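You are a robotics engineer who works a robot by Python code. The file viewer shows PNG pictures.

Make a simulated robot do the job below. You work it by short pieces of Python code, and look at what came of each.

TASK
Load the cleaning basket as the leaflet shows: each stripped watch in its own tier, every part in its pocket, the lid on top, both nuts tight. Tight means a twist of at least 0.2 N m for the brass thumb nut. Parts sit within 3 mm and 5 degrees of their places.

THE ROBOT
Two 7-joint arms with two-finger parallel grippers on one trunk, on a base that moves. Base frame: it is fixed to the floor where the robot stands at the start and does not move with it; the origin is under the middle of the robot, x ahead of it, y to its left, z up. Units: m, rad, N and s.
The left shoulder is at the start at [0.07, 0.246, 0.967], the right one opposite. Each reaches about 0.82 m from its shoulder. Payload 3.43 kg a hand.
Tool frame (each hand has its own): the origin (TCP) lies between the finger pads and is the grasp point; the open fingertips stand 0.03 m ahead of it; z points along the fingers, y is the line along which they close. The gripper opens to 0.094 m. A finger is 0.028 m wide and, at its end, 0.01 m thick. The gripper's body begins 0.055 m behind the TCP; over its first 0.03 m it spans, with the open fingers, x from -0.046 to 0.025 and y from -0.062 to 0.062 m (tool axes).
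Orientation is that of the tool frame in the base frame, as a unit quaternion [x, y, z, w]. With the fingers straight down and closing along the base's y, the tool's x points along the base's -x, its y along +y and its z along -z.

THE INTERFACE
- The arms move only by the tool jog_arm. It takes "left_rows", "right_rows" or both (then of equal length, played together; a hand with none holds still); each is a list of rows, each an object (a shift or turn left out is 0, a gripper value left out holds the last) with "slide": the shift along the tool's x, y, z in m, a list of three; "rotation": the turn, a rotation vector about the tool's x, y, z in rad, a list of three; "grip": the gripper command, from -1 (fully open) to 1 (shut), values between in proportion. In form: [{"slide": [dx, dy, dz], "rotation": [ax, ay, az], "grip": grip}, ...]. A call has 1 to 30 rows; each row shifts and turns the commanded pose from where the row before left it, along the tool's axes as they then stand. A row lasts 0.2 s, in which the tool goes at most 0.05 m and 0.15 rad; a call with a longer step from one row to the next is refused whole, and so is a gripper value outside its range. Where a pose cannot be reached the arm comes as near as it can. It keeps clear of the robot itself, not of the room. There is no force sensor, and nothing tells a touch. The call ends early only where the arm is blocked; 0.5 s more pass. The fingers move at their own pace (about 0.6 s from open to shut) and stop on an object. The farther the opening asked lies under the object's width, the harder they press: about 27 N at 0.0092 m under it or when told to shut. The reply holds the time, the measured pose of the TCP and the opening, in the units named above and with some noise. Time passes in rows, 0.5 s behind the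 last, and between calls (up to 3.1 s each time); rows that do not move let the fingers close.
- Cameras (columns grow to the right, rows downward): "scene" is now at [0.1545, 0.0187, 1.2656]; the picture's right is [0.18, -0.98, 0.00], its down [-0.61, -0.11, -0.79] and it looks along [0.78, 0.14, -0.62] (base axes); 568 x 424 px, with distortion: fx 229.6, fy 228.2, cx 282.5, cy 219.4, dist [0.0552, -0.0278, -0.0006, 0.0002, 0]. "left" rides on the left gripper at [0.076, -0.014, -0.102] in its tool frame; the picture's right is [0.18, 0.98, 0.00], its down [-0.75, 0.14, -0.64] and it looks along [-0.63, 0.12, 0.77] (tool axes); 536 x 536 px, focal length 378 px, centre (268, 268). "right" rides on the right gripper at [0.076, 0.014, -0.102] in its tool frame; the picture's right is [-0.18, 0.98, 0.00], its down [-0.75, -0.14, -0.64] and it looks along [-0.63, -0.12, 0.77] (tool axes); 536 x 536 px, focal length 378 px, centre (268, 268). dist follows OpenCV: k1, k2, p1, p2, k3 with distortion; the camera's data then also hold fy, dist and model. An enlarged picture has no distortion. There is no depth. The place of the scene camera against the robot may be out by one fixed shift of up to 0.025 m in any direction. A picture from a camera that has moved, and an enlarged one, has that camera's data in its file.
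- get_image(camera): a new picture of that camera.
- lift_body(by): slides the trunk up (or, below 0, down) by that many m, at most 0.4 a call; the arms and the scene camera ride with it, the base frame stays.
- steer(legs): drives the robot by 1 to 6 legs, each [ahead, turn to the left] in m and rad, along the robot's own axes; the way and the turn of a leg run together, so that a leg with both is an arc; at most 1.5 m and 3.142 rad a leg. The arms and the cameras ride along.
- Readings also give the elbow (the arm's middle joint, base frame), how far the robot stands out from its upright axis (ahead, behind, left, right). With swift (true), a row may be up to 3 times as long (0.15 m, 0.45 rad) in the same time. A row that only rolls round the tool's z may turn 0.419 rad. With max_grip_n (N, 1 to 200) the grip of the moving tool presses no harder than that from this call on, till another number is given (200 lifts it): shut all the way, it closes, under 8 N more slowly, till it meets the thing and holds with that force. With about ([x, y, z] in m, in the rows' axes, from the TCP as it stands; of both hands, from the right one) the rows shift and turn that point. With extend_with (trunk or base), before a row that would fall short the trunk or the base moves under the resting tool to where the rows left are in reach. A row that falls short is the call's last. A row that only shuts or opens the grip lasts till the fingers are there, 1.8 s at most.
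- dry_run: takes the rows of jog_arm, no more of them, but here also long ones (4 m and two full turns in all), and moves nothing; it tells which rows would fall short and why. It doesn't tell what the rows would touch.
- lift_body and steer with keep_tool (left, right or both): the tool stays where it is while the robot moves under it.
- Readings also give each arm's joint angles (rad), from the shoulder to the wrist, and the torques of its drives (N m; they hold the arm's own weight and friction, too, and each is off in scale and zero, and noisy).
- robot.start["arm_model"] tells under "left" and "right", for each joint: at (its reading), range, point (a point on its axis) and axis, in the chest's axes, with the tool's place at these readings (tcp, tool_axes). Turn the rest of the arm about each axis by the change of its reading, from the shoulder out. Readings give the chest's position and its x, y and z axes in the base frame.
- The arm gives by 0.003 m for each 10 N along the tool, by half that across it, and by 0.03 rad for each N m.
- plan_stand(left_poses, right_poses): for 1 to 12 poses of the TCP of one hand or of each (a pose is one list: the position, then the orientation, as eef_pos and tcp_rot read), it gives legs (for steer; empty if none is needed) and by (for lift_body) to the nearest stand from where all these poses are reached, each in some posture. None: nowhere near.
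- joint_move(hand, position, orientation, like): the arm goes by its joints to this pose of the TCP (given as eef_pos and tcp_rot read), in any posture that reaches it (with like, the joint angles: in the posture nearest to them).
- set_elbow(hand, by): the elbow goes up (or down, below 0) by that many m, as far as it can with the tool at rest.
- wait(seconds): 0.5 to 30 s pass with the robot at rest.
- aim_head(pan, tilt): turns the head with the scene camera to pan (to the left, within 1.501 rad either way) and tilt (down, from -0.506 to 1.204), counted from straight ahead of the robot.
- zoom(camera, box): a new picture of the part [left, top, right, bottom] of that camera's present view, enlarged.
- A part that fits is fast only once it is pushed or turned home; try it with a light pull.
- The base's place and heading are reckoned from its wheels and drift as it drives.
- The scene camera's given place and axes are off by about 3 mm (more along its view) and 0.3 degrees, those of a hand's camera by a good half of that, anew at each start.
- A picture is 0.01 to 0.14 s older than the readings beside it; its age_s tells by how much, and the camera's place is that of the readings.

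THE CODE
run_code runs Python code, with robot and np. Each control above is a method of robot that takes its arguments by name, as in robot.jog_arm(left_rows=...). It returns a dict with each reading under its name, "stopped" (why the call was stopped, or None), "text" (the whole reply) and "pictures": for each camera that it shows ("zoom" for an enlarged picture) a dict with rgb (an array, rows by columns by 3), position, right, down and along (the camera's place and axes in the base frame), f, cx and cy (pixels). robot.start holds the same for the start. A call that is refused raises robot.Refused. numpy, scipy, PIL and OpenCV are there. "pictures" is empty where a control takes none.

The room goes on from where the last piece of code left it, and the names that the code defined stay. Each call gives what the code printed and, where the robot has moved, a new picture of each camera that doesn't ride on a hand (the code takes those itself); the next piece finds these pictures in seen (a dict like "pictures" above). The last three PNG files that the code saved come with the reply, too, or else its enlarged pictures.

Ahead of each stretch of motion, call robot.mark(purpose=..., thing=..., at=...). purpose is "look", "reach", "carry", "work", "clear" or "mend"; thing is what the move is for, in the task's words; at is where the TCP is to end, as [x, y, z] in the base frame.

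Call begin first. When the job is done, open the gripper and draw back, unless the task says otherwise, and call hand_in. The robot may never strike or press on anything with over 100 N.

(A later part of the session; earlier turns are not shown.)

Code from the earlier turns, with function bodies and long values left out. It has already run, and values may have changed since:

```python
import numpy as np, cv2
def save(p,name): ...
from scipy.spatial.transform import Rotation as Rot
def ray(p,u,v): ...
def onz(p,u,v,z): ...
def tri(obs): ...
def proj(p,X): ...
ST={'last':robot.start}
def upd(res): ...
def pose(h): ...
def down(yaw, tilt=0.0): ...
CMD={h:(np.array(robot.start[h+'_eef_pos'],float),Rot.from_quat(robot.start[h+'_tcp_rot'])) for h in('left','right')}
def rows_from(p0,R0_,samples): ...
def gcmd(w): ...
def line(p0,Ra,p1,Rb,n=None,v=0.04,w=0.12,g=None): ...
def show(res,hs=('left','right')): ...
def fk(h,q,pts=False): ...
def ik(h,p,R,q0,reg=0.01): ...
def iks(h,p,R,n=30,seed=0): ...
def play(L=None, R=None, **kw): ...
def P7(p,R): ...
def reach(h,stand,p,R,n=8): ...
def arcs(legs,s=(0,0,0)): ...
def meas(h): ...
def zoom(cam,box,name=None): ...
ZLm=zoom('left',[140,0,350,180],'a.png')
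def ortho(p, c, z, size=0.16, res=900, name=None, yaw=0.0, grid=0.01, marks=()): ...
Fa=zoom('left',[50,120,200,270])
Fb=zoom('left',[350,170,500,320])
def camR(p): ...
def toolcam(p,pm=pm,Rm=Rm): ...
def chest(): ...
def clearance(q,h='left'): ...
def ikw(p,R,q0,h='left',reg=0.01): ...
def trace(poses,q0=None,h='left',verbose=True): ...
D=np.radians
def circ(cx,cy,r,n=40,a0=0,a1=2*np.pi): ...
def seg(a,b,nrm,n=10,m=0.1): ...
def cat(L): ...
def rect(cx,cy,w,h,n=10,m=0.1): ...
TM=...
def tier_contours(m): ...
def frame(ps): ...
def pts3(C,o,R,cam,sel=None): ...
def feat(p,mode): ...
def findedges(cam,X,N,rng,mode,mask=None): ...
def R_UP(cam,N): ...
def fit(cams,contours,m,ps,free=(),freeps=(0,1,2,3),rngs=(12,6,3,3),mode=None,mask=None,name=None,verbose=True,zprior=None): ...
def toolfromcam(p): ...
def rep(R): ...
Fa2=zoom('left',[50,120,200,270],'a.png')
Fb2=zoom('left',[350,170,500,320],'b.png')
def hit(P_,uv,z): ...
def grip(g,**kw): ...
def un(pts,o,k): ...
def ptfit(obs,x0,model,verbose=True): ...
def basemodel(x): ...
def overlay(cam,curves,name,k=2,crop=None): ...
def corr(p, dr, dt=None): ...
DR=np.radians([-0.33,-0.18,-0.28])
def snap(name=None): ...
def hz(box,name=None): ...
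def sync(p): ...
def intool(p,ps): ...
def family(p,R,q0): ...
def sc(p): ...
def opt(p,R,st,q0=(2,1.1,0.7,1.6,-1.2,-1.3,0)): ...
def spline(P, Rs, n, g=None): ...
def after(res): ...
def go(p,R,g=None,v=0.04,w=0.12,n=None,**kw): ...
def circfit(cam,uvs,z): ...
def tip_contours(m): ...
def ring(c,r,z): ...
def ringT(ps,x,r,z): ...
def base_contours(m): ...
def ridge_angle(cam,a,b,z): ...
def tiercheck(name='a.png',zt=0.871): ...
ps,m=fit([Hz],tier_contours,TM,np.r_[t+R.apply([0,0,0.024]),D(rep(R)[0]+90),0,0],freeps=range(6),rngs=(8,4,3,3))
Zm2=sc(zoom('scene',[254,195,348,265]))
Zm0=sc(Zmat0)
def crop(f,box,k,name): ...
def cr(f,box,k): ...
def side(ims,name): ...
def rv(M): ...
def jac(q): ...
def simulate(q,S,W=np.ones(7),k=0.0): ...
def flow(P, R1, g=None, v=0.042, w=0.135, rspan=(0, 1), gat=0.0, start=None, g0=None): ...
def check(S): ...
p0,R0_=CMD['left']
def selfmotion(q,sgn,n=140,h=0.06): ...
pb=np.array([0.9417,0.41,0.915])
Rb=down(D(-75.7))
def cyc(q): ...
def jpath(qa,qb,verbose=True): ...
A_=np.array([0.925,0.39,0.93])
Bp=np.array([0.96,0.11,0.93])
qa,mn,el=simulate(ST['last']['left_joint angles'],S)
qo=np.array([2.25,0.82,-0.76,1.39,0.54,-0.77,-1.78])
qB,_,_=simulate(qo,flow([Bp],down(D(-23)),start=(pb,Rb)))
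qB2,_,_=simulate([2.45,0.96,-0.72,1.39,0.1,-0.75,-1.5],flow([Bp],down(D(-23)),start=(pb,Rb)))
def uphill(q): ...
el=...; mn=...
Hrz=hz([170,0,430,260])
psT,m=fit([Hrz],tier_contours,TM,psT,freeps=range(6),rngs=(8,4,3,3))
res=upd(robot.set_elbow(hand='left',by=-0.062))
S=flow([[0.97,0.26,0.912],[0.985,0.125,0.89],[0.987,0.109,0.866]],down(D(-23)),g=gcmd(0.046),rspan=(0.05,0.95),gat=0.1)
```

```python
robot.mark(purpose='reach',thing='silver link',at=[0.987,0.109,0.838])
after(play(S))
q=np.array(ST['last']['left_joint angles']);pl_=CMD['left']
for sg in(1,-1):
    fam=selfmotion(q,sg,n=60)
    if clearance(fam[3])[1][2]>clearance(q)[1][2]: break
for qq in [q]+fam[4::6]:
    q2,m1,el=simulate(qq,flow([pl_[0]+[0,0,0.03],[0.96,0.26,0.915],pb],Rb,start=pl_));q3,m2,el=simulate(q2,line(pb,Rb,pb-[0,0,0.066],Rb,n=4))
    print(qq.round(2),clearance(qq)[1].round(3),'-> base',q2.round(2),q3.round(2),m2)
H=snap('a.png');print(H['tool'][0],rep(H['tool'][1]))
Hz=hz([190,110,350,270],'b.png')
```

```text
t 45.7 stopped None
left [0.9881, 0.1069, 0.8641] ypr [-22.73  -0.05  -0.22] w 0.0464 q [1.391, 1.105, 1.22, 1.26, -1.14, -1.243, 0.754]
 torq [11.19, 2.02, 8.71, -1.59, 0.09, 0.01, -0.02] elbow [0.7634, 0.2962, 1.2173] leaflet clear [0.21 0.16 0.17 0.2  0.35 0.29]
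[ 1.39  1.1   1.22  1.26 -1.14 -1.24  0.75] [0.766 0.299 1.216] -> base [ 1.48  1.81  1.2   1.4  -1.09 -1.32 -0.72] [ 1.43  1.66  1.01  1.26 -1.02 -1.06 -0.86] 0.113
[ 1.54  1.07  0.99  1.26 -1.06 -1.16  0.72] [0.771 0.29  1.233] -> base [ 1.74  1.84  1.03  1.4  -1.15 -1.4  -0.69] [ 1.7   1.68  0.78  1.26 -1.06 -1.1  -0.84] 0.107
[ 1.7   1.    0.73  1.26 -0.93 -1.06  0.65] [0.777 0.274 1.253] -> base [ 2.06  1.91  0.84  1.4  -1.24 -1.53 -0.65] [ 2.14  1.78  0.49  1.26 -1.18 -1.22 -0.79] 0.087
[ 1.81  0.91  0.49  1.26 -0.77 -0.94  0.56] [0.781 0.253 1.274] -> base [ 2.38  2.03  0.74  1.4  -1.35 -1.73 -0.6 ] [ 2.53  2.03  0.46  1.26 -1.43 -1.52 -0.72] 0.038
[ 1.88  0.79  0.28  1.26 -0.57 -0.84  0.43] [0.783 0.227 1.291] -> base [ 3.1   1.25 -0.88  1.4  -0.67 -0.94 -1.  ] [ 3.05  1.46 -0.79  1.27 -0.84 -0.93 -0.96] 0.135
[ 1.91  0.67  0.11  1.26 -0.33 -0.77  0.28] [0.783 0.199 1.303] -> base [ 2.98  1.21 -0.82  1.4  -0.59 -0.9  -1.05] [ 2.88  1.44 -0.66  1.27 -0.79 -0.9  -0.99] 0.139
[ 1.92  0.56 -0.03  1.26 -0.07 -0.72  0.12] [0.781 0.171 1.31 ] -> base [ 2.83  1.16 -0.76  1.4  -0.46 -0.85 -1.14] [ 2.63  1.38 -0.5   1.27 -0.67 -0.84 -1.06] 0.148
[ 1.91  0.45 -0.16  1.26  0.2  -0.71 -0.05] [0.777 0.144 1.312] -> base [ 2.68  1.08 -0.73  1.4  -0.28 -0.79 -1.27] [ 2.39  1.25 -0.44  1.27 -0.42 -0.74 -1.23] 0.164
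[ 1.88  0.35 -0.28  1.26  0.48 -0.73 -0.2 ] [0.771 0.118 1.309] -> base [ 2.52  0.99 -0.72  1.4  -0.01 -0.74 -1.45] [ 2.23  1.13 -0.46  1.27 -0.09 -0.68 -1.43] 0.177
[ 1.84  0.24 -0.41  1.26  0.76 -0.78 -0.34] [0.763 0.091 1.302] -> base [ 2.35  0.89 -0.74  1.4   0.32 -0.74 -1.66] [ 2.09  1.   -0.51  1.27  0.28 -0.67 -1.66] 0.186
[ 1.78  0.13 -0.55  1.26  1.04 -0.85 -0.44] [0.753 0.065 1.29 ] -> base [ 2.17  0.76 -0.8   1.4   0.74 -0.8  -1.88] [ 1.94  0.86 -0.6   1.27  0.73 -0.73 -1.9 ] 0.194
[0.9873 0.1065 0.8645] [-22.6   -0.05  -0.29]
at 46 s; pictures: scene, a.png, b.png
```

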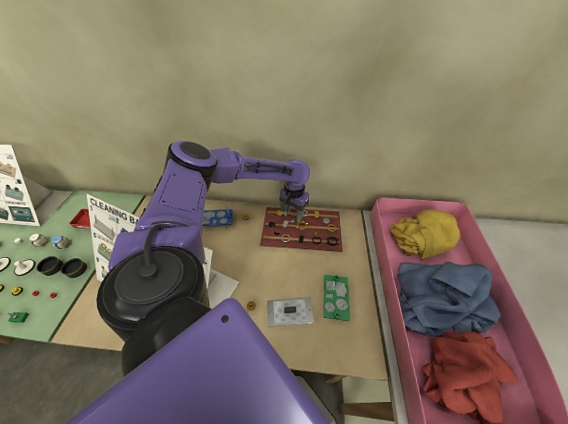

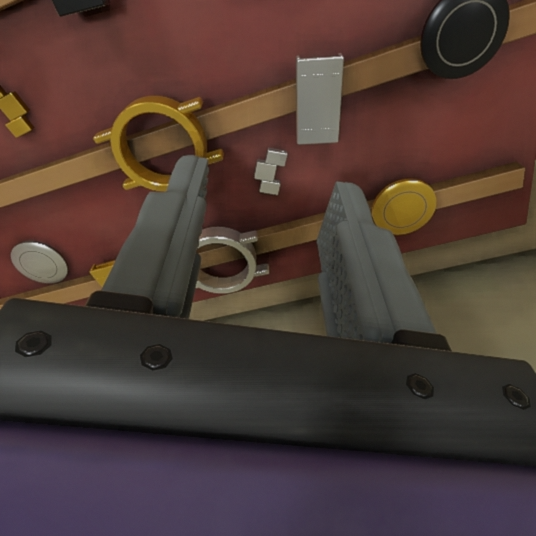

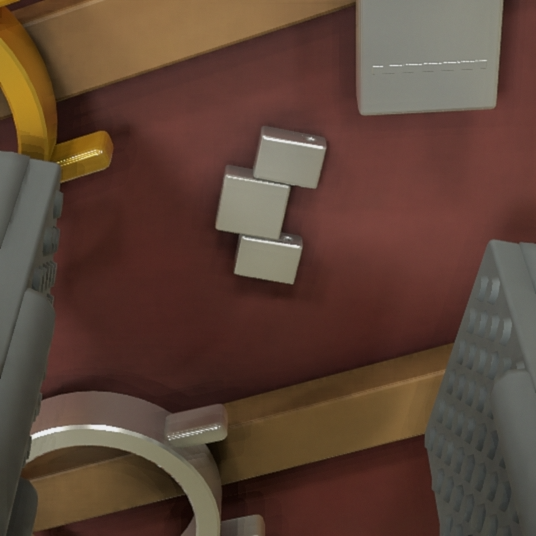

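```python
LM=dict(L=20.,W=12.,h=3.,pw=8.,pl=6.)
def link_contours(m):
    L,W,pw,pl=m['L']/2,m['W']/2,m['pw'],m['pl'];x0,x1=-W,-W+pw;x2,x3=W-pw,W;ym=L-pl
    return [cat([seg((x0,-L),(x1,-L),(0,-1),7,.15),seg((x0,L),(x1,L),(0,1),7,.15),seg((x0,-L),(x0,-ym),(-1,0),6,.2),seg((x0,L),(x0,ym),(-1,0),6,.2),seg((x1,-L),(x1,-ym-2),(1,0),4,.2),seg((x1,L),(x1,ym+2),(1,0),4,.2),seg((x3,-ym),(x3,ym),(1,0),7,.2),seg((x2,-1.5),(x2,1.5),(-1,0),3,.1)])+(0,-m['h'],1)]
CLM=dict(L=30.,W=16.,h=6.)
def clasp_contours(m): return [rect(0,0,m['L'],m['W'],14,0.1)+(0,-m['h'],1)]
def disc_contours(m): return [circ(0,0,m['r'],48)+(0,-m['h'],1)]
def ring_contours(m): return [circ(0,0,m['r'],48)+(0,-m['h'],1),circ(0,0,m['ri'],40)+(0,-m['h'],-1)]
c=onz(Hz,268,205,0.811);print(c)
psl,m=fit([Hz],link_contours,LM,np.r_[c,D(-22)],freeps=(0,1,3),rngs=(16,10,6))
psl,m=fit([Hz],link_contours,LM,psl,free=['L','W','h','pw'],freeps=(0,1,3),rngs=(6,4,3),name='a.png')
Hc=hz([250,20,400,170]);c=onz(H,319,100,0.820)
psc,m=fit([Hc],clasp_contours,CLM,np.r_[c,D(81)],free=['L','W'],freeps=(0,1,3),rngs=(16,10,6,4,3))
ortho(H,[0.987,0.109],0.811,size=0.16,name='b.png')
ortho(corr(ZLm,DR),[0.987,0.109],0.811,size=0.16,name='c.png');
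```

```text
[0.9855 0.1084 0.811 ]
fit pos [0.9859 0.108  0.811 ] ang [-22.84] n 47 med 1.18 inl 0.47 {}
fit pos [0.9836 0.1085 0.811 ] ang [-23.01] n 36 med 0.08 inl 1.00 {'L': np.float64(25.55), 'W': np.float64(12.98), 'h': np.float64(-9.63), 'pw': np.float64(9.59)}
fit pos [0.9593 0.1324 0.82  ] ang [81.28] n 50 med 0.15 inl 0.96 {'L': np.float64(28.65), 'W': np.float64(16.33)}
at 46 s; pictures: a.png, b.png, c.png
```

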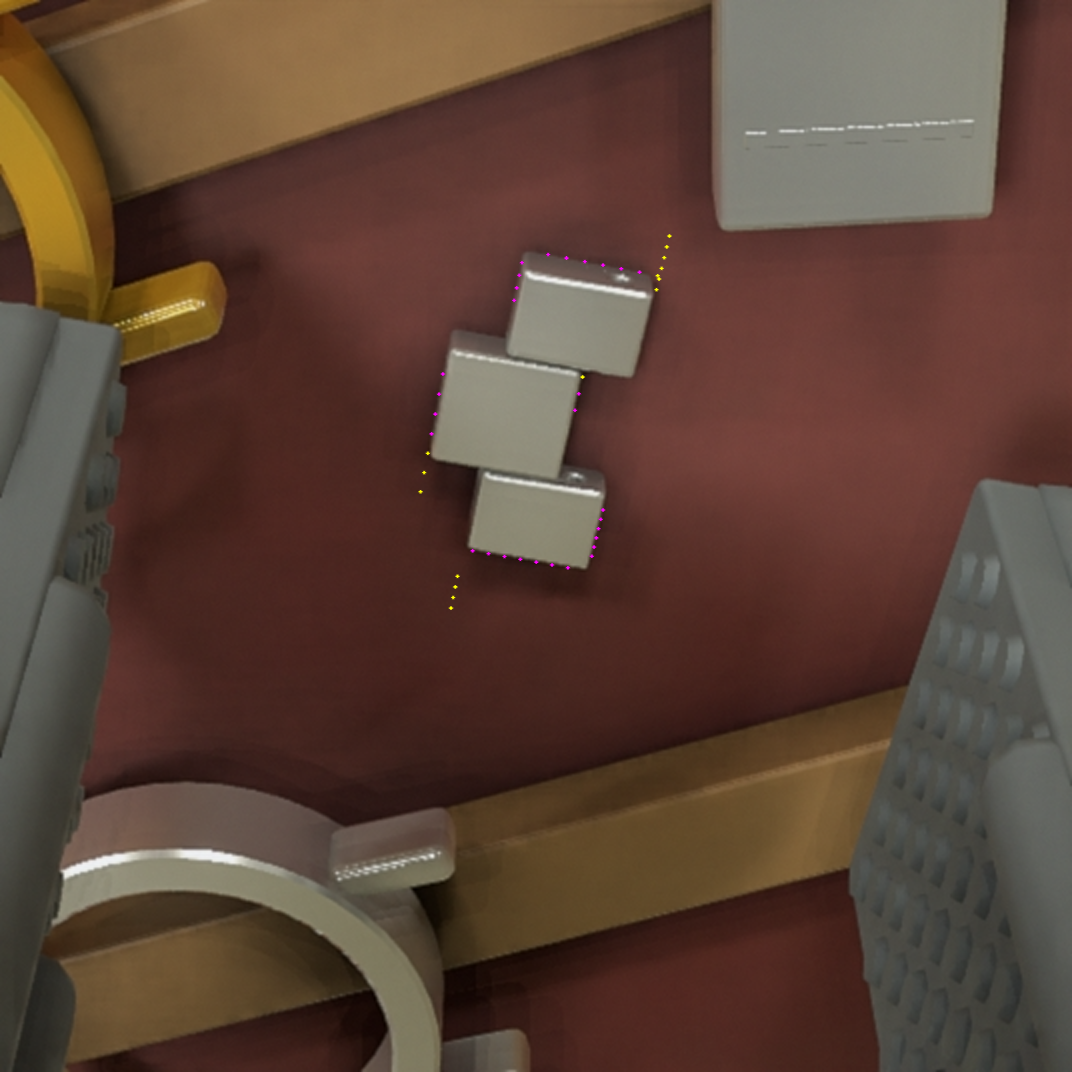

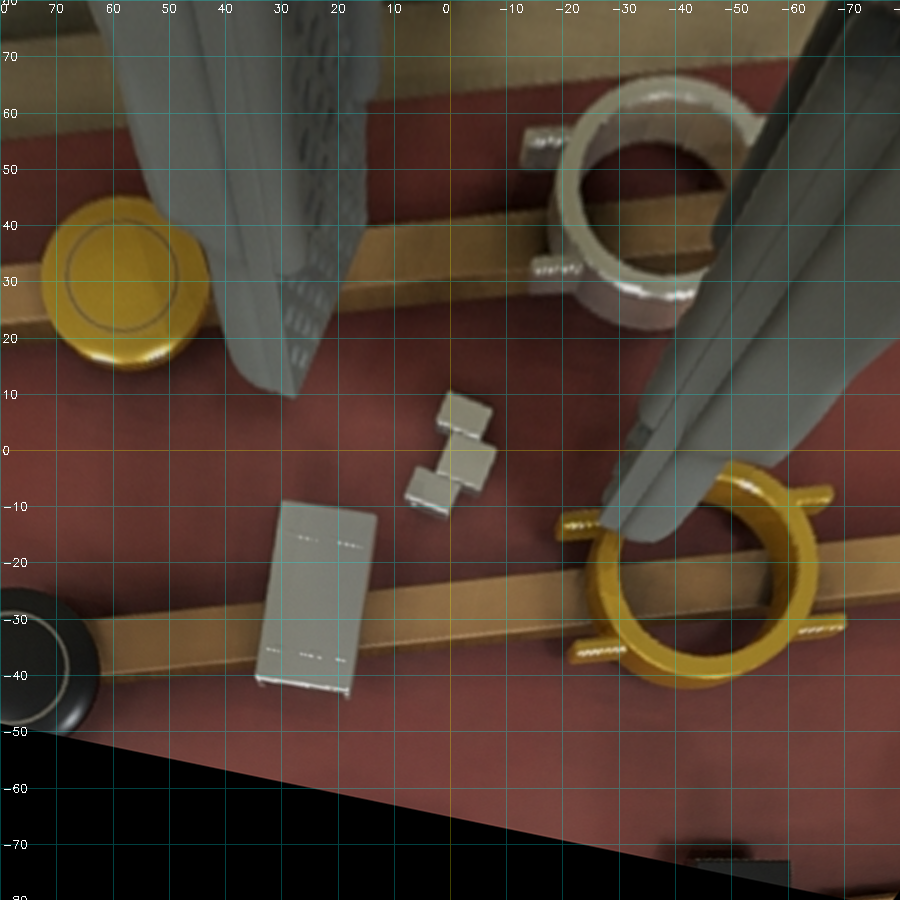

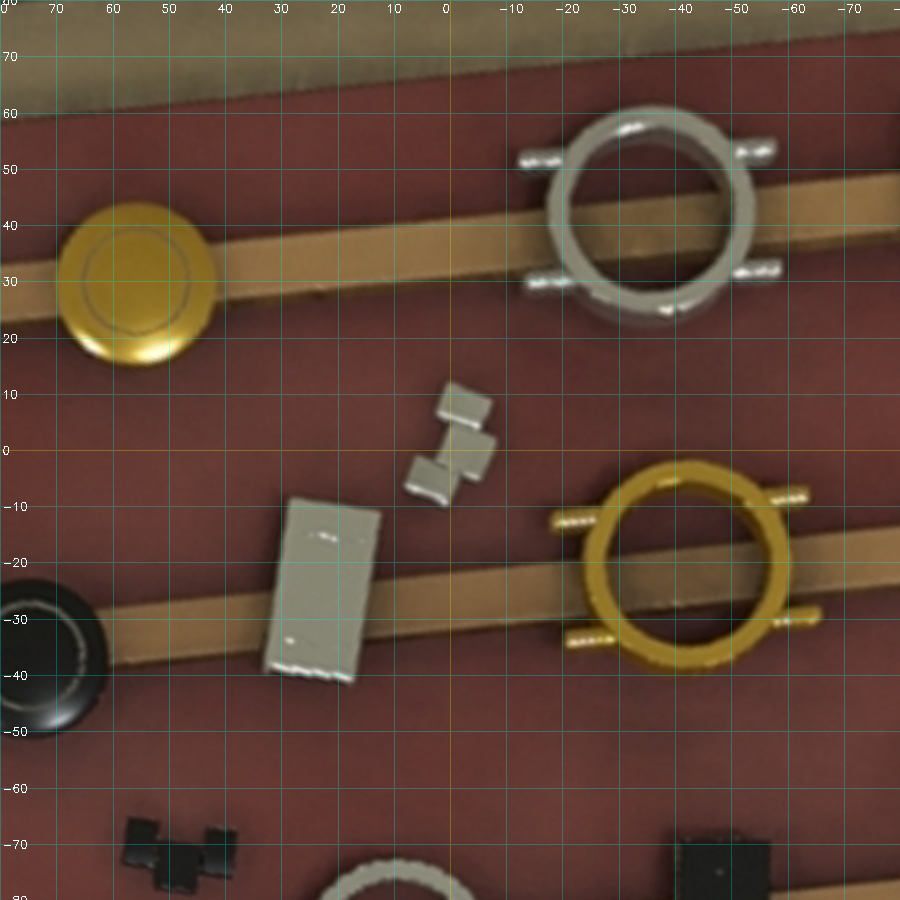

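```python
Fbc=corr(Fb,DR);t,R=Fbc['tool']
for uv in((165,79),(197,82),(215,84),(250,105),(290,170),(320,228),(390,257),(440,330),(470,395),(530,470)):
    o_,d_=ray(Fbc,*uv);o_=R.inv().apply(o_-t);d_=R.inv().apply(d_);print(uv,((o_+d_*(0.0135-o_[0])/d_[0])*1000-[0,47,30]).round(1))
psl,m=fit([Hz],link_contours,LM,np.r_[0.9859,0.108,0.811,D(-22.8)],free=['L','W'],freeps=(0,1,3),rngs=(6,4,3))
psl,m=fit([Hz],link_contours,m,psl,free=['L','W','pw'],freeps=(0,1,3),rngs=(4,3),name='a.png')
print(intool(Hz,psl)[0])
```

```text
(165, 79) [13.5  3.   1.2]
(197, 82) [13.5  7.   1.9]
(215, 84) [13.5  9.3  2.2]
(250, 105) [13.5 12.3 -1.5]
(290, 170) [ 13.5  12.2 -14.8]
(320, 228) [ 13.5  11.6 -25.3]
(390, 257) [ 13.5  17.6 -28.5]
(440, 330) [ 13.5  17.8 -39.5]
(470, 395) [ 13.5  16.4 -48.5]
(530, 470) [ 13.5  17.5 -57.2]
fit pos [0.9861 0.1078 0.811 ] ang [-22.86] n 39 med 0.06 inl 0.97 {'L': np.float64(20.47), 'W': np.float64(12.24)}
fit pos [0.9861 0.1078 0.811 ] ang [-22.97] n 50 med 0.11 inl 0.94 {'L': np.float64(20.47), 'W': np.float64(12.24), 'pw': np.float64(8.63)}
[0.0016 0.0011 0.0535]
at 46 s; pictures: a.png
```

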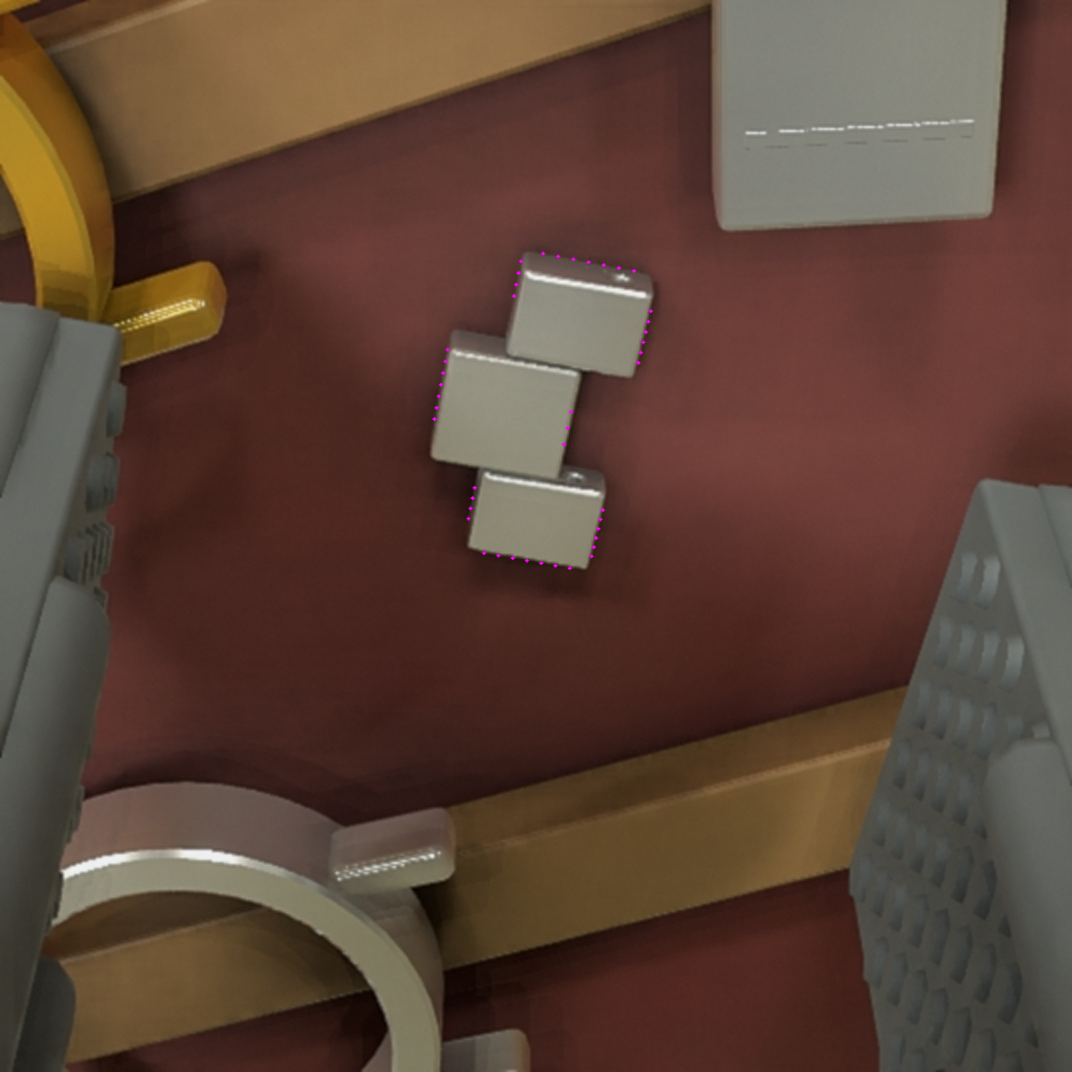

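```python
RM=dict(P=63.3,w=9.5,h=6.,L=280.)
def rail_contours(m,ks=(-1,0,1)):
    L=m['L']/2;S_=[]
    for k in ks:
        S_+=[seg((-L,k*m['P']-m['w']/2),(L,k*m['P']-m['w']/2),(0,-1),90,.02),seg((-L,k*m['P']+m['w']/2),(L,k*m['P']+m['w']/2),(0,1),90,.02)]
    p,n=cat(S_);near=n[:,1]<0
    return [(p,n,0,-m['h'],1)]
def rail_top(m):
    L=m['L']/2;p,n=cat([seg((-L,k*m['P']-m['w']/2),(L,k*m['P']-m['w']/2),(0,-1),90,.02) for k in(-1,0,1)]);return [(p,n,0,0,0)]
def rails_all(m): return rail_contours(m)+rail_top(m)
ZLc=corr(ZLm,DR)
pr1,m1=fit([ZLc],rail_contours,RM,[0.9635,0.069,0.815,D(5.6)],free=['P','w'],freeps=(0,3),rngs=(4,3,3))
pr2,m2=fit([Zm2],rails_all,dict(RM,w=m1['w']),[0.9635,0.069,0.815,D(5.6)],free=['P','w','h'],freeps=(0,3),rngs=(3,2,2))
pr3,m3=fit([Zm0],rails_all,dict(m2),[0.9635,0.069,0.815,D(5.6)],free=['P','w','h'],freeps=(0,3),rngs=(3,2,2),name='b.png')
Hw=hz([100,0,536,300])
def fingermask(w):
    def f(cam,X):
        t,R=cam['tool'];o_=R.inv().apply(cam['position']-t);Y=R.inv().apply(X-t);ok=np.ones(len(X),bool)
        for s in np.linspace(0.2,1,60):
            Q=o_+s*(Y-o_);th=np.where(Q[:,2]>0.006,0.0125,0.019)
            ok&=~((abs(Q[:,0])<0.0155)&(Q[:,2]<0.0312)&(abs(Q[:,1])>w/2-0.0008)&(abs(Q[:,1])<w/2+th))
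        for s in np.linspace(0.1,0.7,30):
            Q=o_+s*(Y-o_);ok&=~((Q[:,0]<0.027)&(Q[:,2]<-0.0535))
        return ok
    return f
pr4,m4=fit([Hw],rails_all,dict(RM,P=m1['P'],w=m1['w']),[0.9625,0.069,0.815,D(5.6)],free=['w','h'],freeps=(0,2,3),rngs=(6,4,3,2),mask=fingermask(0.046),name='a.png')
```

```text
fit pos [0.9635 0.069  0.815 ] ang [5.83] n 481 med 0.11 inl 0.86 {'P': np.float64(62.2), 'w': np.float64(10.46)}
fit pos [0.9633 0.069  0.815 ] ang [5.91] n 731 med 0.13 inl 0.90 {'P': np.float64(61.87), 'w': np.float64(10.25), 'h': np.float64(6.43)}
fit pos [0.9631 0.069  0.815 ] ang [5.91] n 740 med 0.15 inl 0.90 {'P': np.float64(61.71), 'w': np.float64(10.78), 'h': np.float64(6.24)}
fit pos [0.9616 0.069  0.8154] ang [5.98] n 220 med 0.28 inl 0.89 {'w': np.float64(10.22), 'h': np.float64(6.25)}
at 46 s; pictures: b.png, a.png
```

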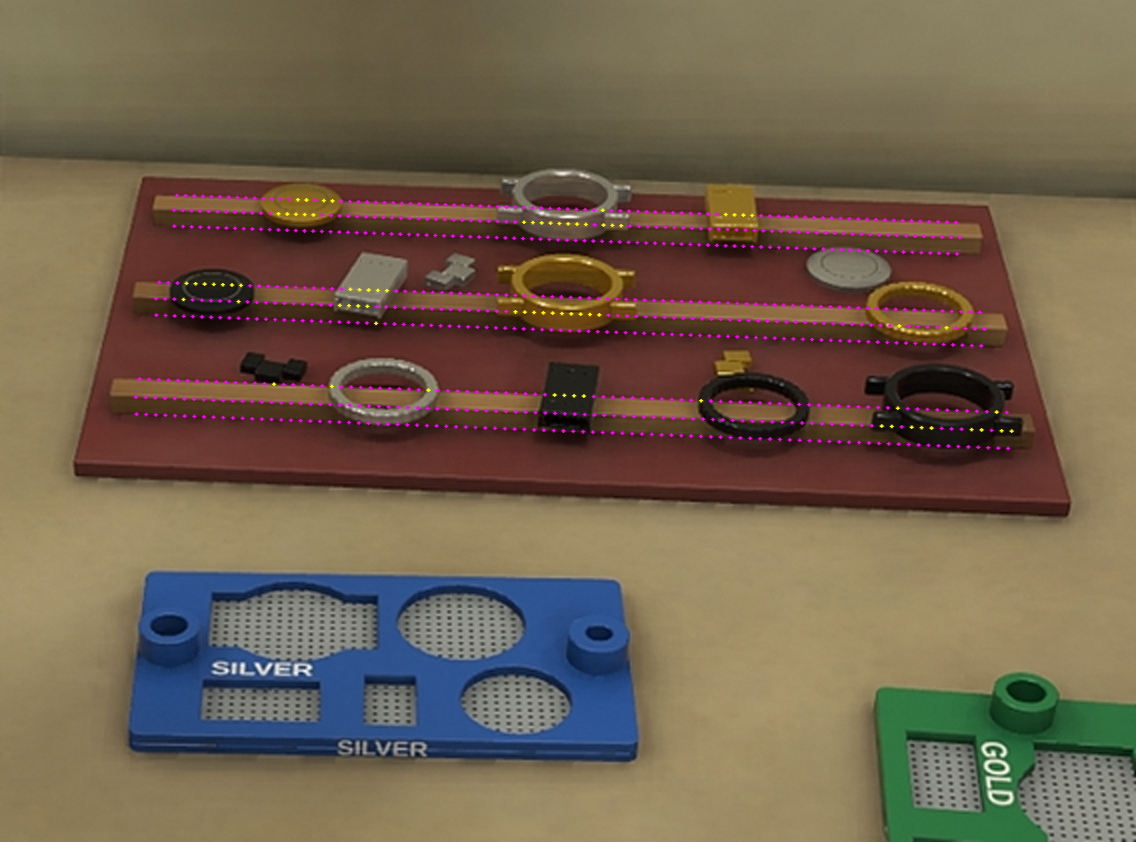

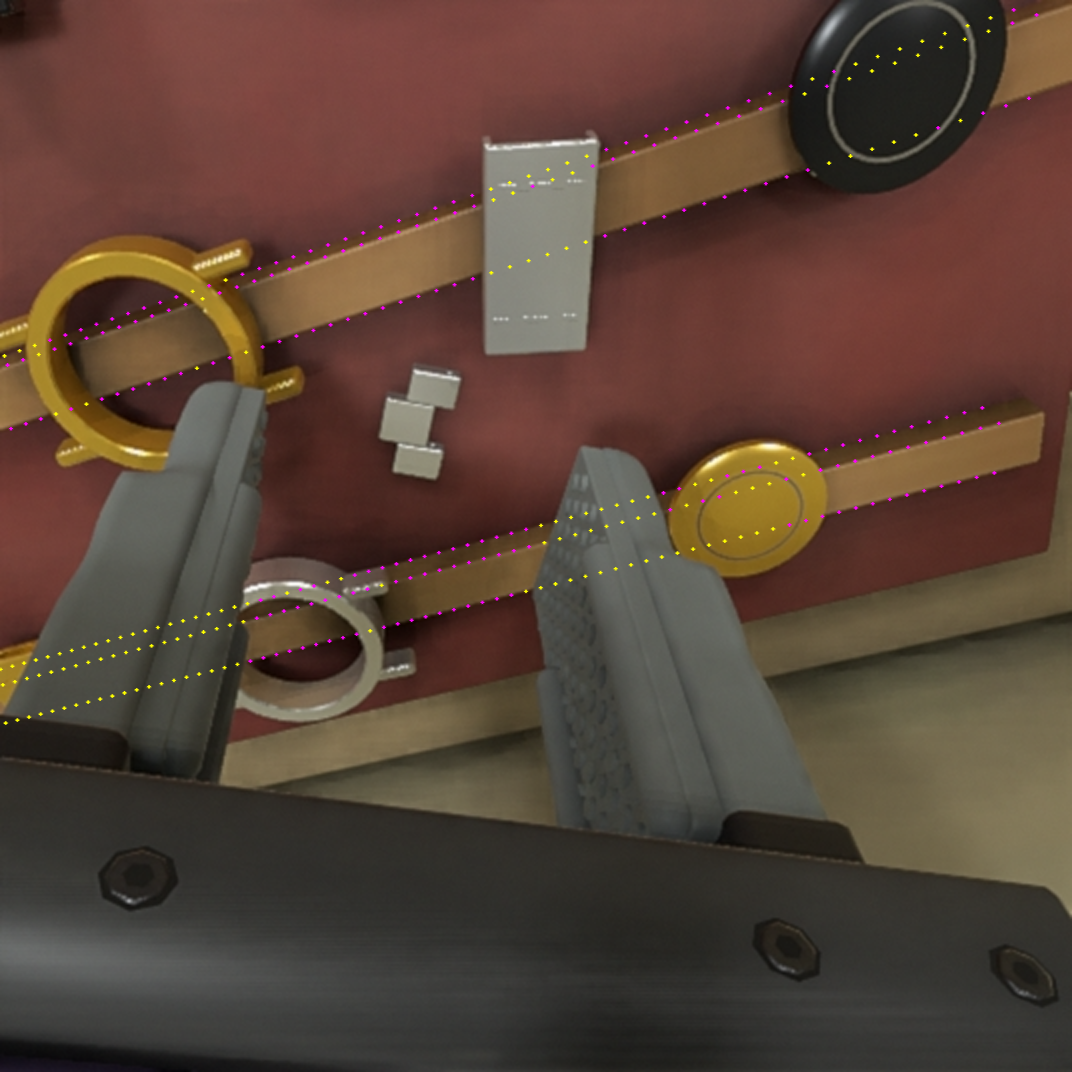

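```python
RM=dict(P=62.,w=10.1,h=6.1,L=280.)
PR=np.array([0.962,0.069,0.816,D(5.9)])
def matz(w,name=None,box=(60,0,476,310)):
    Hw=hz(box);pr,_=fit([Hw],rails_all,RM,PR,freeps=(0,2,3),rngs=(6,4,3,2),mask=fingermask(w),name=name);return pr[2]-0.006,Hw
LM=dict(L=20.15,W=12.1,h=3.,pw=8.5,pl=6.)
zm,_=matz(0.046)
psl,m=fit([Hz],link_contours,LM,np.r_[0.9855,0.108,zm+0.003,D(-22.9)],freeps=(0,1,3),rngs=(8,4,3))
sync(H);yaw=psl[3];Rg=down(yaw)
tg=psl[:3]+Rg.apply([-0.0015,0.0003,0]);tg[2]=zm+0.03
p0=CMD['left'][0]
after(play([(p0+(tg+[0,0,0.018]-p0)*0.5,Rg,gcmd(0.016)),(tg+[0,0,0.018],Rg,gcmd(0.016)),(tg+[0,0,0.012],Rg,gcmd(0.016)),(tg+[0,0,0.007],Rg,gcmd(0.016))]))
H=snap('a.png');print(H['tool'][0],rep(H['tool'][1]));w=ST['last']['left_width']
zm,_=matz(w);Hz=hz([190,130,350,290])
psl,m=fit([Hz],link_contours,LM,np.r_[psl[:2],zm+0.003,psl[3]],freeps=(0,1,3),rngs=(10,6,4,3),mask=fingermask(w),name='b.png');print(intool(Hz,psl)[0])
```

```text
fit pos [0.9615 0.069  0.8158] ang [5.97] n 223 med 0.28 inl 0.92 {}
fit pos [0.9852 0.108  0.8128] ang [-22.96] n 47 med 0.20 inl 0.94 {}
t 46.9 stopped None
left [0.9874, 0.1095, 0.8447] ypr [-23.18   0.38   0.16] w 0.0164 q [1.356, 1.073, 1.204, 1.215, -1.138, -1.201, 0.717]
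 torq [11.25, 2.32, 7.91, -2.02, 0.02, 0.02, 0.01] elbow [0.7681, 0.2924, 1.2092] leaflet clear [0.21 0.16 0.16 0.2  0.35 0.3 ]
[0.9881 0.1088 0.8453] [-23.09   0.19   0.17]
fit pos [0.9627 0.069  0.8157] ang [6.01] n 172 med 0.31 inl 0.92 {}
fit pos [0.9864 0.1079 0.8127] ang [-22.79] n 40 med 0.27 inl 0.82 {}
[ 0.0011 -0.0015  0.0326]
at 47 s; pictures: scene, a.png, b.png
```

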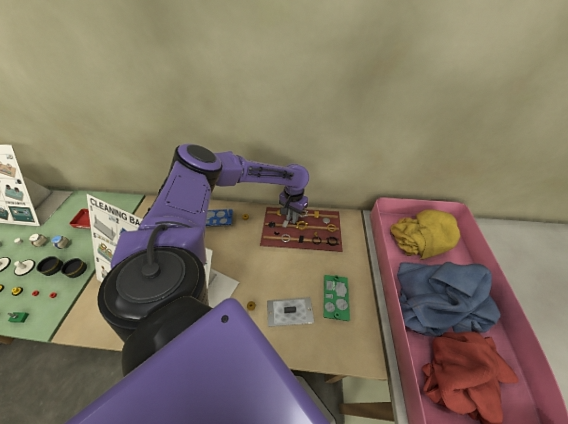

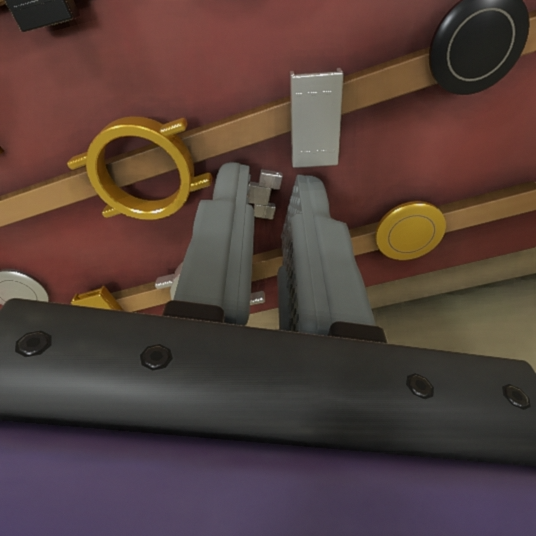

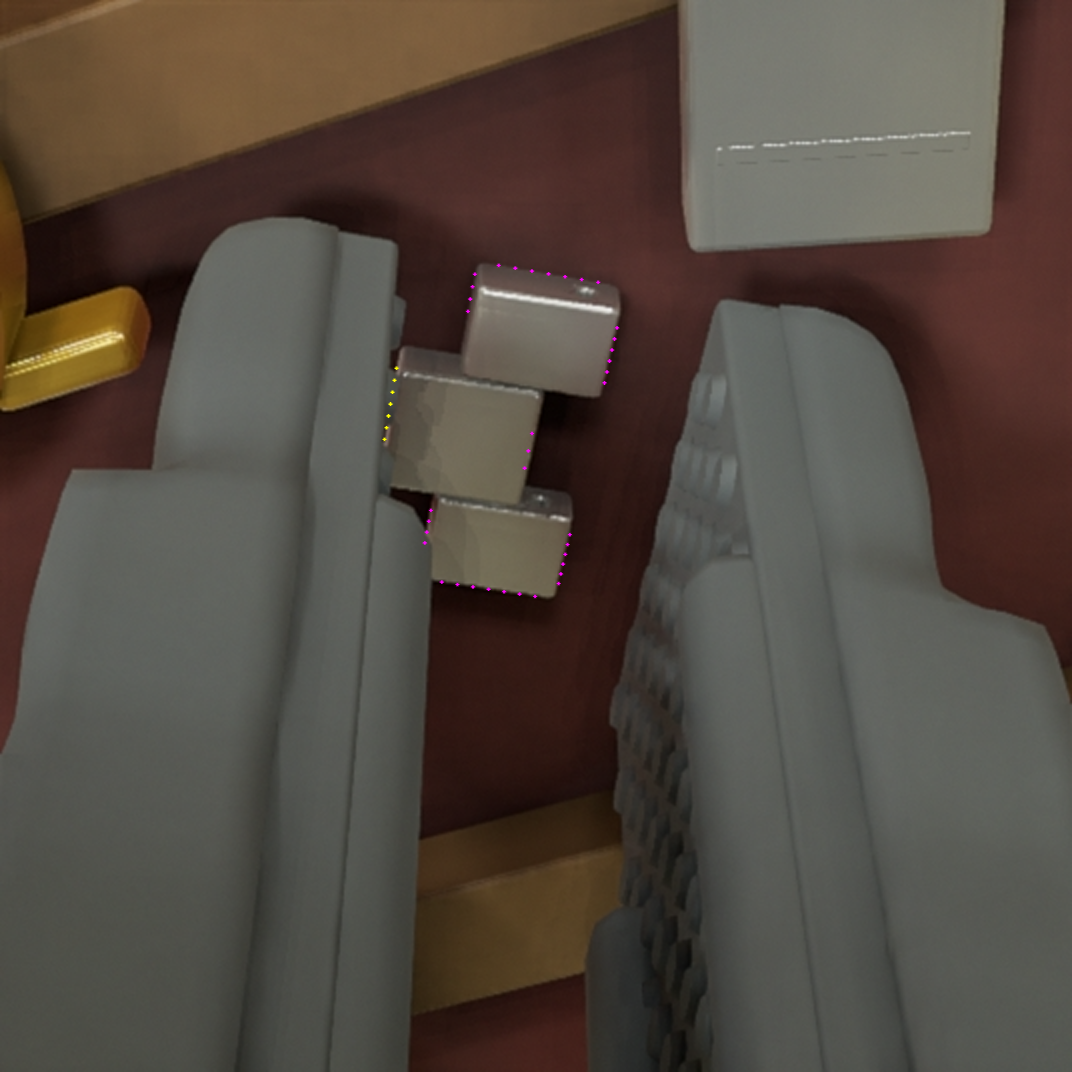

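```python
def nudge(d,g=None,steps=1,dyaw=0.0,first=None):
    # shift in base axes, keeping the orientation (or turning by dyaw about the vertical)
    p,R=CMD['left'];d=np.array(d,float);R1=Rot.from_euler('z',dyaw)*R;S=[]
    if first is not None: S.append((p+np.r_[d[:2],d[2]*first],R1,g));f0=first
    else: f0=0
    for i in range(1,steps+1):
        k=i/steps;S.append((p+(np.r_[d[:2],d[2]*(f0+(1-f0)*k)] if first is not None else d*k),R1 if first is not None else Rot.from_euler('z',dyaw*k)*R,g))
    res=play(S);show(res,('left',));print(' torq',res['left_joint torques']);return res
sync(H);t,R=H['tool']
d=R.apply([0,-0.0012,0]);d[2]=(zm+0.03-0.0003)-t[2];print(d)
nudge(d,first=0.2,steps=1)
H=snap();w=ST['last']['left_width'];zm,_=matz(w);Hz=hz([190,130,350,290],'a.png')
psl,m=fit([Hz],link_contours,LM,np.r_[psl[:2],zm+0.003,psl[3]],freeps=(0,1,3),rngs=(10,6,4,3),mask=fingermask(w));o_=intool(Hz,psl)[0];print(o_)
if abs(o_[1])<0.002 and o_[2]<0.028:
    grip(1.0)
    H=snap();w=ST['last']['left_width'];Hz=hz([190,130,350,290])
    psl,m=fit([Hz],link_contours,LM,psl,freeps=(0,1,3),rngs=(10,6,4,3),mask=fingermask(w),name='b.png');print(intool(Hz,psl)[0],intool(Hz,psl)[1].as_euler('xyz',degrees=True))
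```

```text
[-0.0005 -0.0011 -0.0059]
t 47.8 stopped None
left [0.987, 0.1074, 0.8393] ypr [-23.07   0.38   0.16] w 0.0164 q [1.347, 1.061, 1.201, 1.203, -1.138, -1.185, 0.712]
 torq [11.29, 2.56, 7.89, -1.94, 0.02, 0.01, -0.01]
fit pos [0.961  0.069  0.8156] ang [5.93] n 152 med 0.27 inl 0.94 {}
fit pos [0.9862 0.107  0.8126] ang [-22.94] n 34 med 0.15 inl 0.79 {}
[-0.0002 -0.0001  0.0272]
t 48.4 stopped None
left [0.9869, 0.1074, 0.8392] ypr [-23.18  -0.07   0.25] w 0.0002 q [1.349, 1.065, 1.197, 1.21, -1.148, -1.178, 0.717]
fit pos [0.9862 0.107  0.8126] ang [-22.94] n 3 med 0.00 inl 1.00 {}
[ 0.0001 -0.0007  0.0274] [179.917    0.4012 -90.2029]
at 48 s; pictures: scene, a.png, b.png
```

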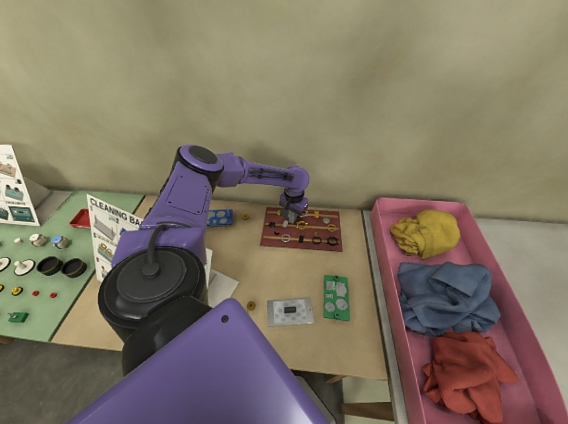

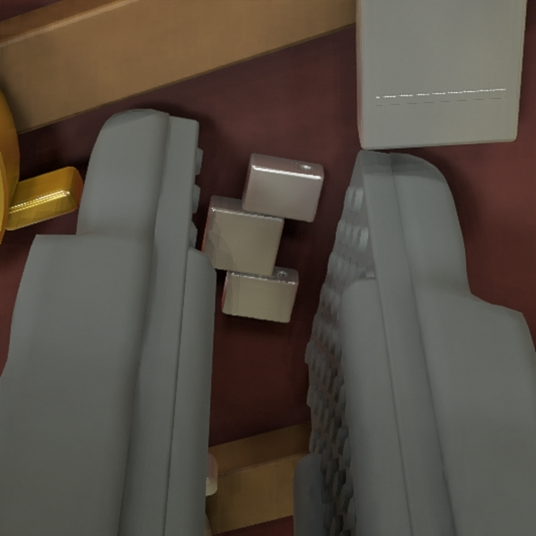

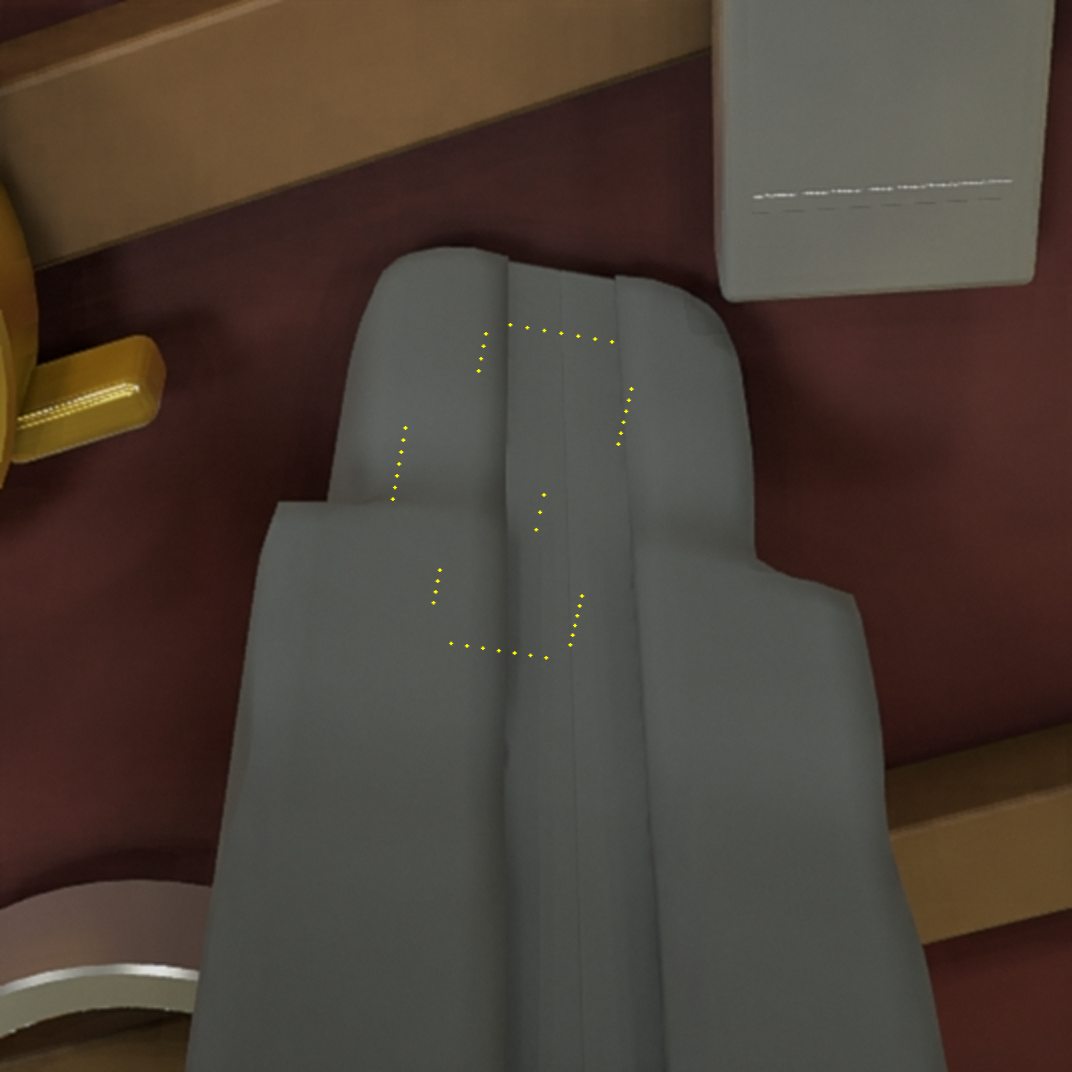

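```python
robot.mark(purpose='mend',thing='silver link',at=[0.987,0.107,0.836])
grip(gcmd(0.016))
H=snap();w=ST['last']['left_width'];Hz=hz([190,130,350,290],'a.png')
Hf=hz([230,150,320,240],'b.png')
psl2,m=fit([Hz],link_contours,LM,psl,freeps=(0,1,3),rngs=(10,6,4,3),mask=fingermask(w));print(intool(Hz,psl2)[0])
def hitc(P_,uv,z=0.03):
    t,R=P_['tool'];o_,d_=ray(P_,*uv);o_=R.inv().apply(o_-t);d_=R.inv().apply(d_);return o_+d_*(z-o_[2])/d_[2]
print(hitc(Hz,(198,120)),hitc(Hz,(360,151)))
print(hitc(corr(Fa,DR),(324,97)),hitc(corr(Fb,DR),(165,79)))
print(hitc(corr(Fa2,DR),(367,105)),hitc(corr(Fb2,DR),(130,73)))
```

```text
t 49.0 stopped None
left [0.987, 0.1074, 0.8392] ypr [-23.18  -0.07   0.25] w 0.0159 q [1.349, 1.063, 1.197, 1.208, -1.147, -1.18, 0.716]
fit pos [0.9851 0.1069 0.8126] ang [-21.94] n 21 med 0.43 inl 0.81 {}
[ 0.001  -0.0011  0.0273]
[ 0.0142 -0.0091  0.03  ] [0.0139 0.0096 0.03  ]
[ 0.014  -0.0487  0.03  ] [0.0141 0.0495 0.03  ]
[ 0.0139 -0.0444  0.03  ] [0.014  0.0454 0.03  ]
at 49 s; pictures: scene, a.png, b.png
```

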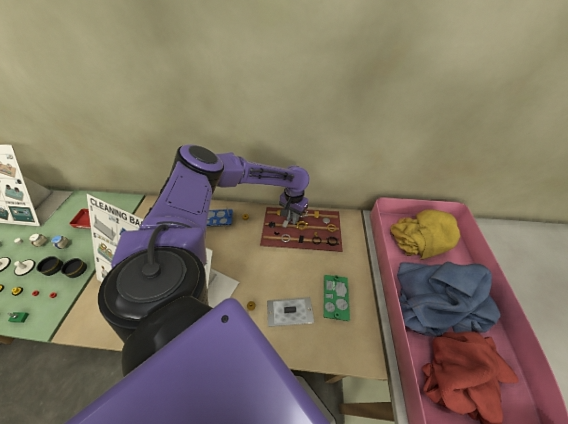

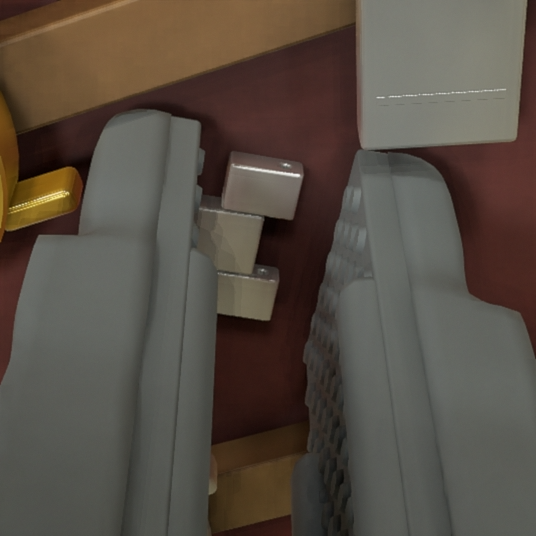

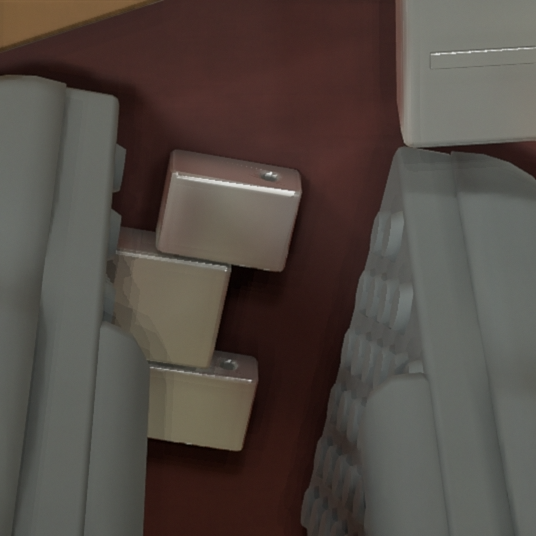

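```python
TOFF=np.array([0.0017,-0.0001,-0.003])
_corr=corr
def corr(p,dr=DR,dt=None):
    q=_corr(p,dr,dt);t,R=q['tool'];q['tool']=(t+R.apply(TOFF),R);return q
H=snap();Hz=hz([190,130,350,290]);t,R=H['tool']
psl2,m=fit([Hz],link_contours,LM,np.r_[psl[:3]+R.apply([0.0005,-0.0022,0]),psl[3]],freeps=(0,1,3),rngs=(8,6,4,3),mask=fingermask(w),name='a.png');print(intool(Hz,psl2)[0])
for z_ in(0.818,0.821,0.824): print(z_,R.inv().apply(onz(Hz,81,188,z_)-t))
for uv in((80,235),(95,140),(120,112)):
    o_,d_=ray(Hz,*uv);o_=R.inv().apply(o_-t);d_=R.inv().apply(d_);print(uv,((o_+d_*(0.0135-o_[0])/d_[0])*1000).round(1))
```

```text
fit pos [0.9846 0.1057 0.8126] ang [-22.88] n 35 med 0.18 inl 0.83 {}
[-0.0006 -0.0024  0.0303]
0.818 [ 0.0061 -0.0206  0.0248]
0.821 [ 0.0078 -0.0204  0.0218]
0.824 [ 0.0094 -0.0203  0.0188]
(80, 235) [ 13.5 -19.1   2.7]
(95, 140) [ 13.5 -19.5  21.9]
(120, 112) [ 13.5 -17.6  29.4]
at 49 s; pictures: a.png
```

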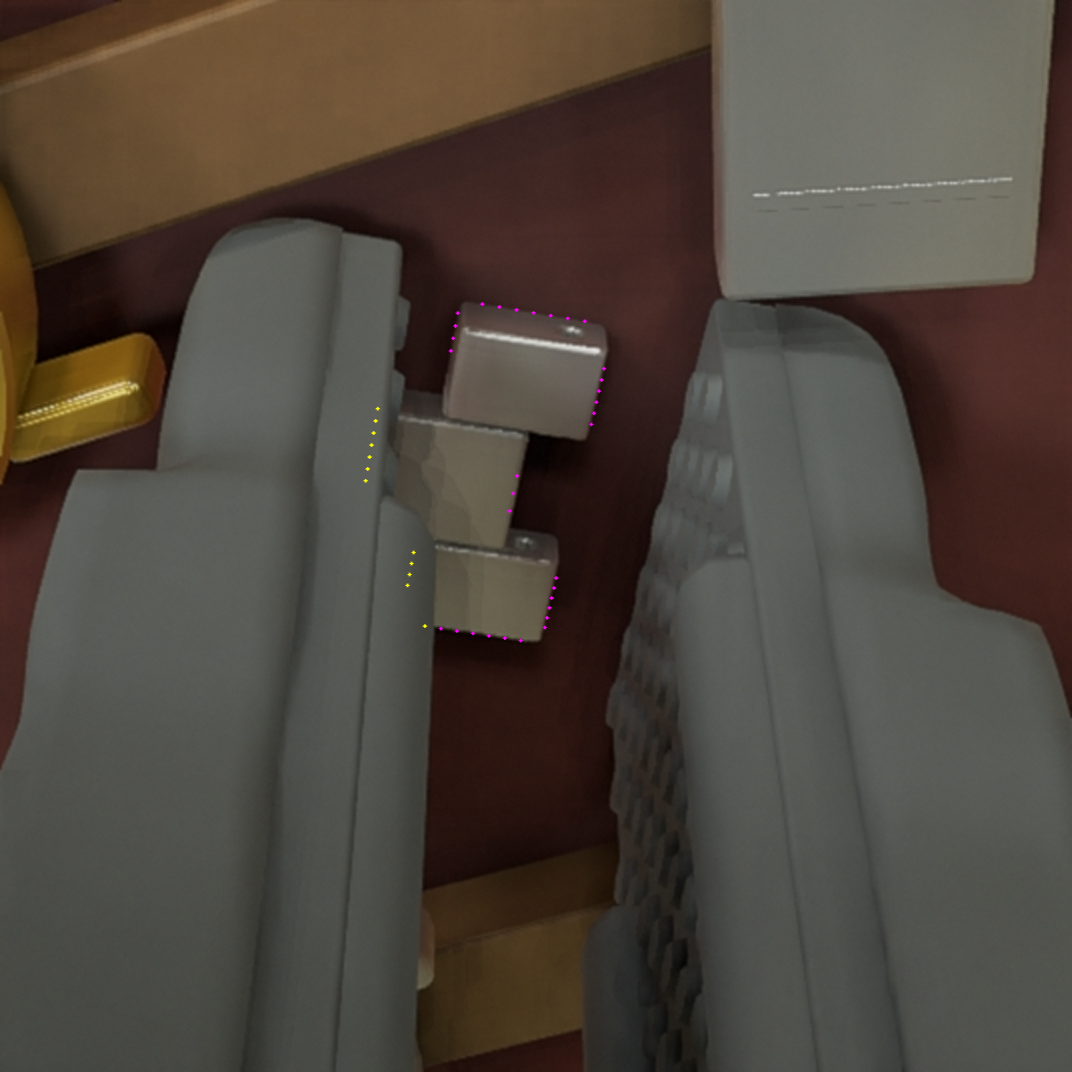

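```python
sync(H);d=R.apply([0,-0.0012,0]);d[2]=-0.0038
nudge(d,first=0.0,steps=1)
def partcheck(contours,M,ps,hh,name=None,box=(190,130,350,290),rngs=(10,6,4,3),usemat=True,mode=None):
    H=snap();w=ST['last']['left_width']
    if usemat:
        zm,_=matz(w);ps=np.r_[ps[:2],zm+hh,ps[3]]
    Hz=hz(box);ps,m=fit([Hz],contours,M,ps,freeps=(0,1,3),rngs=rngs,mask=fingermask(w),name=name,mode=mode);o_,R_=intool(Hz,ps)
    print('in tool mm',(o_*1000).round(2),'rel yaw %.2f'%(np.degrees(ps[3])-rep(H['tool'][1])[0]),'tool',H['tool'][0],rep(H['tool'][1]))
    return H,ps,o_
H,psl,o_=partcheck(link_contours,LM,psl2,0.003,'a.png')
if abs(o_[1])<0.002 and o_[2]<0.0278:
    grip(1.0)
    H,psl,o_=partcheck(link_contours,LM,np.r_[psl[:3]+R.apply([0,-o_[1],0]),psl[3]],0.003,'b.png')
```

```text
t 50.1 stopped None
left [0.9872, 0.1062, 0.8364] ypr [-23.32  -0.07   0.25] w 0.0159 q [1.344, 1.056, 1.196, 1.201, -1.147, -1.171, 0.714]
 torq [11.57, 2.98, 7.89, -1.73, 0.04, 0.05, -0.09]
fit pos [0.9638 0.069  0.8105] ang [5.94] n 94 med 0.35 inl 0.79 {}
fit pos [0.9734 0.1093 0.8075] ang [-14.09] n 9 med 0.10 inl 0.89 {}
in tool mm [10.16 -2.2  31.17] rel yaw 9.02 tool [0.9836 0.1072 0.8387] [-23.11  -0.01   0.36]
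at 50 s; pictures: scene, a.png
```

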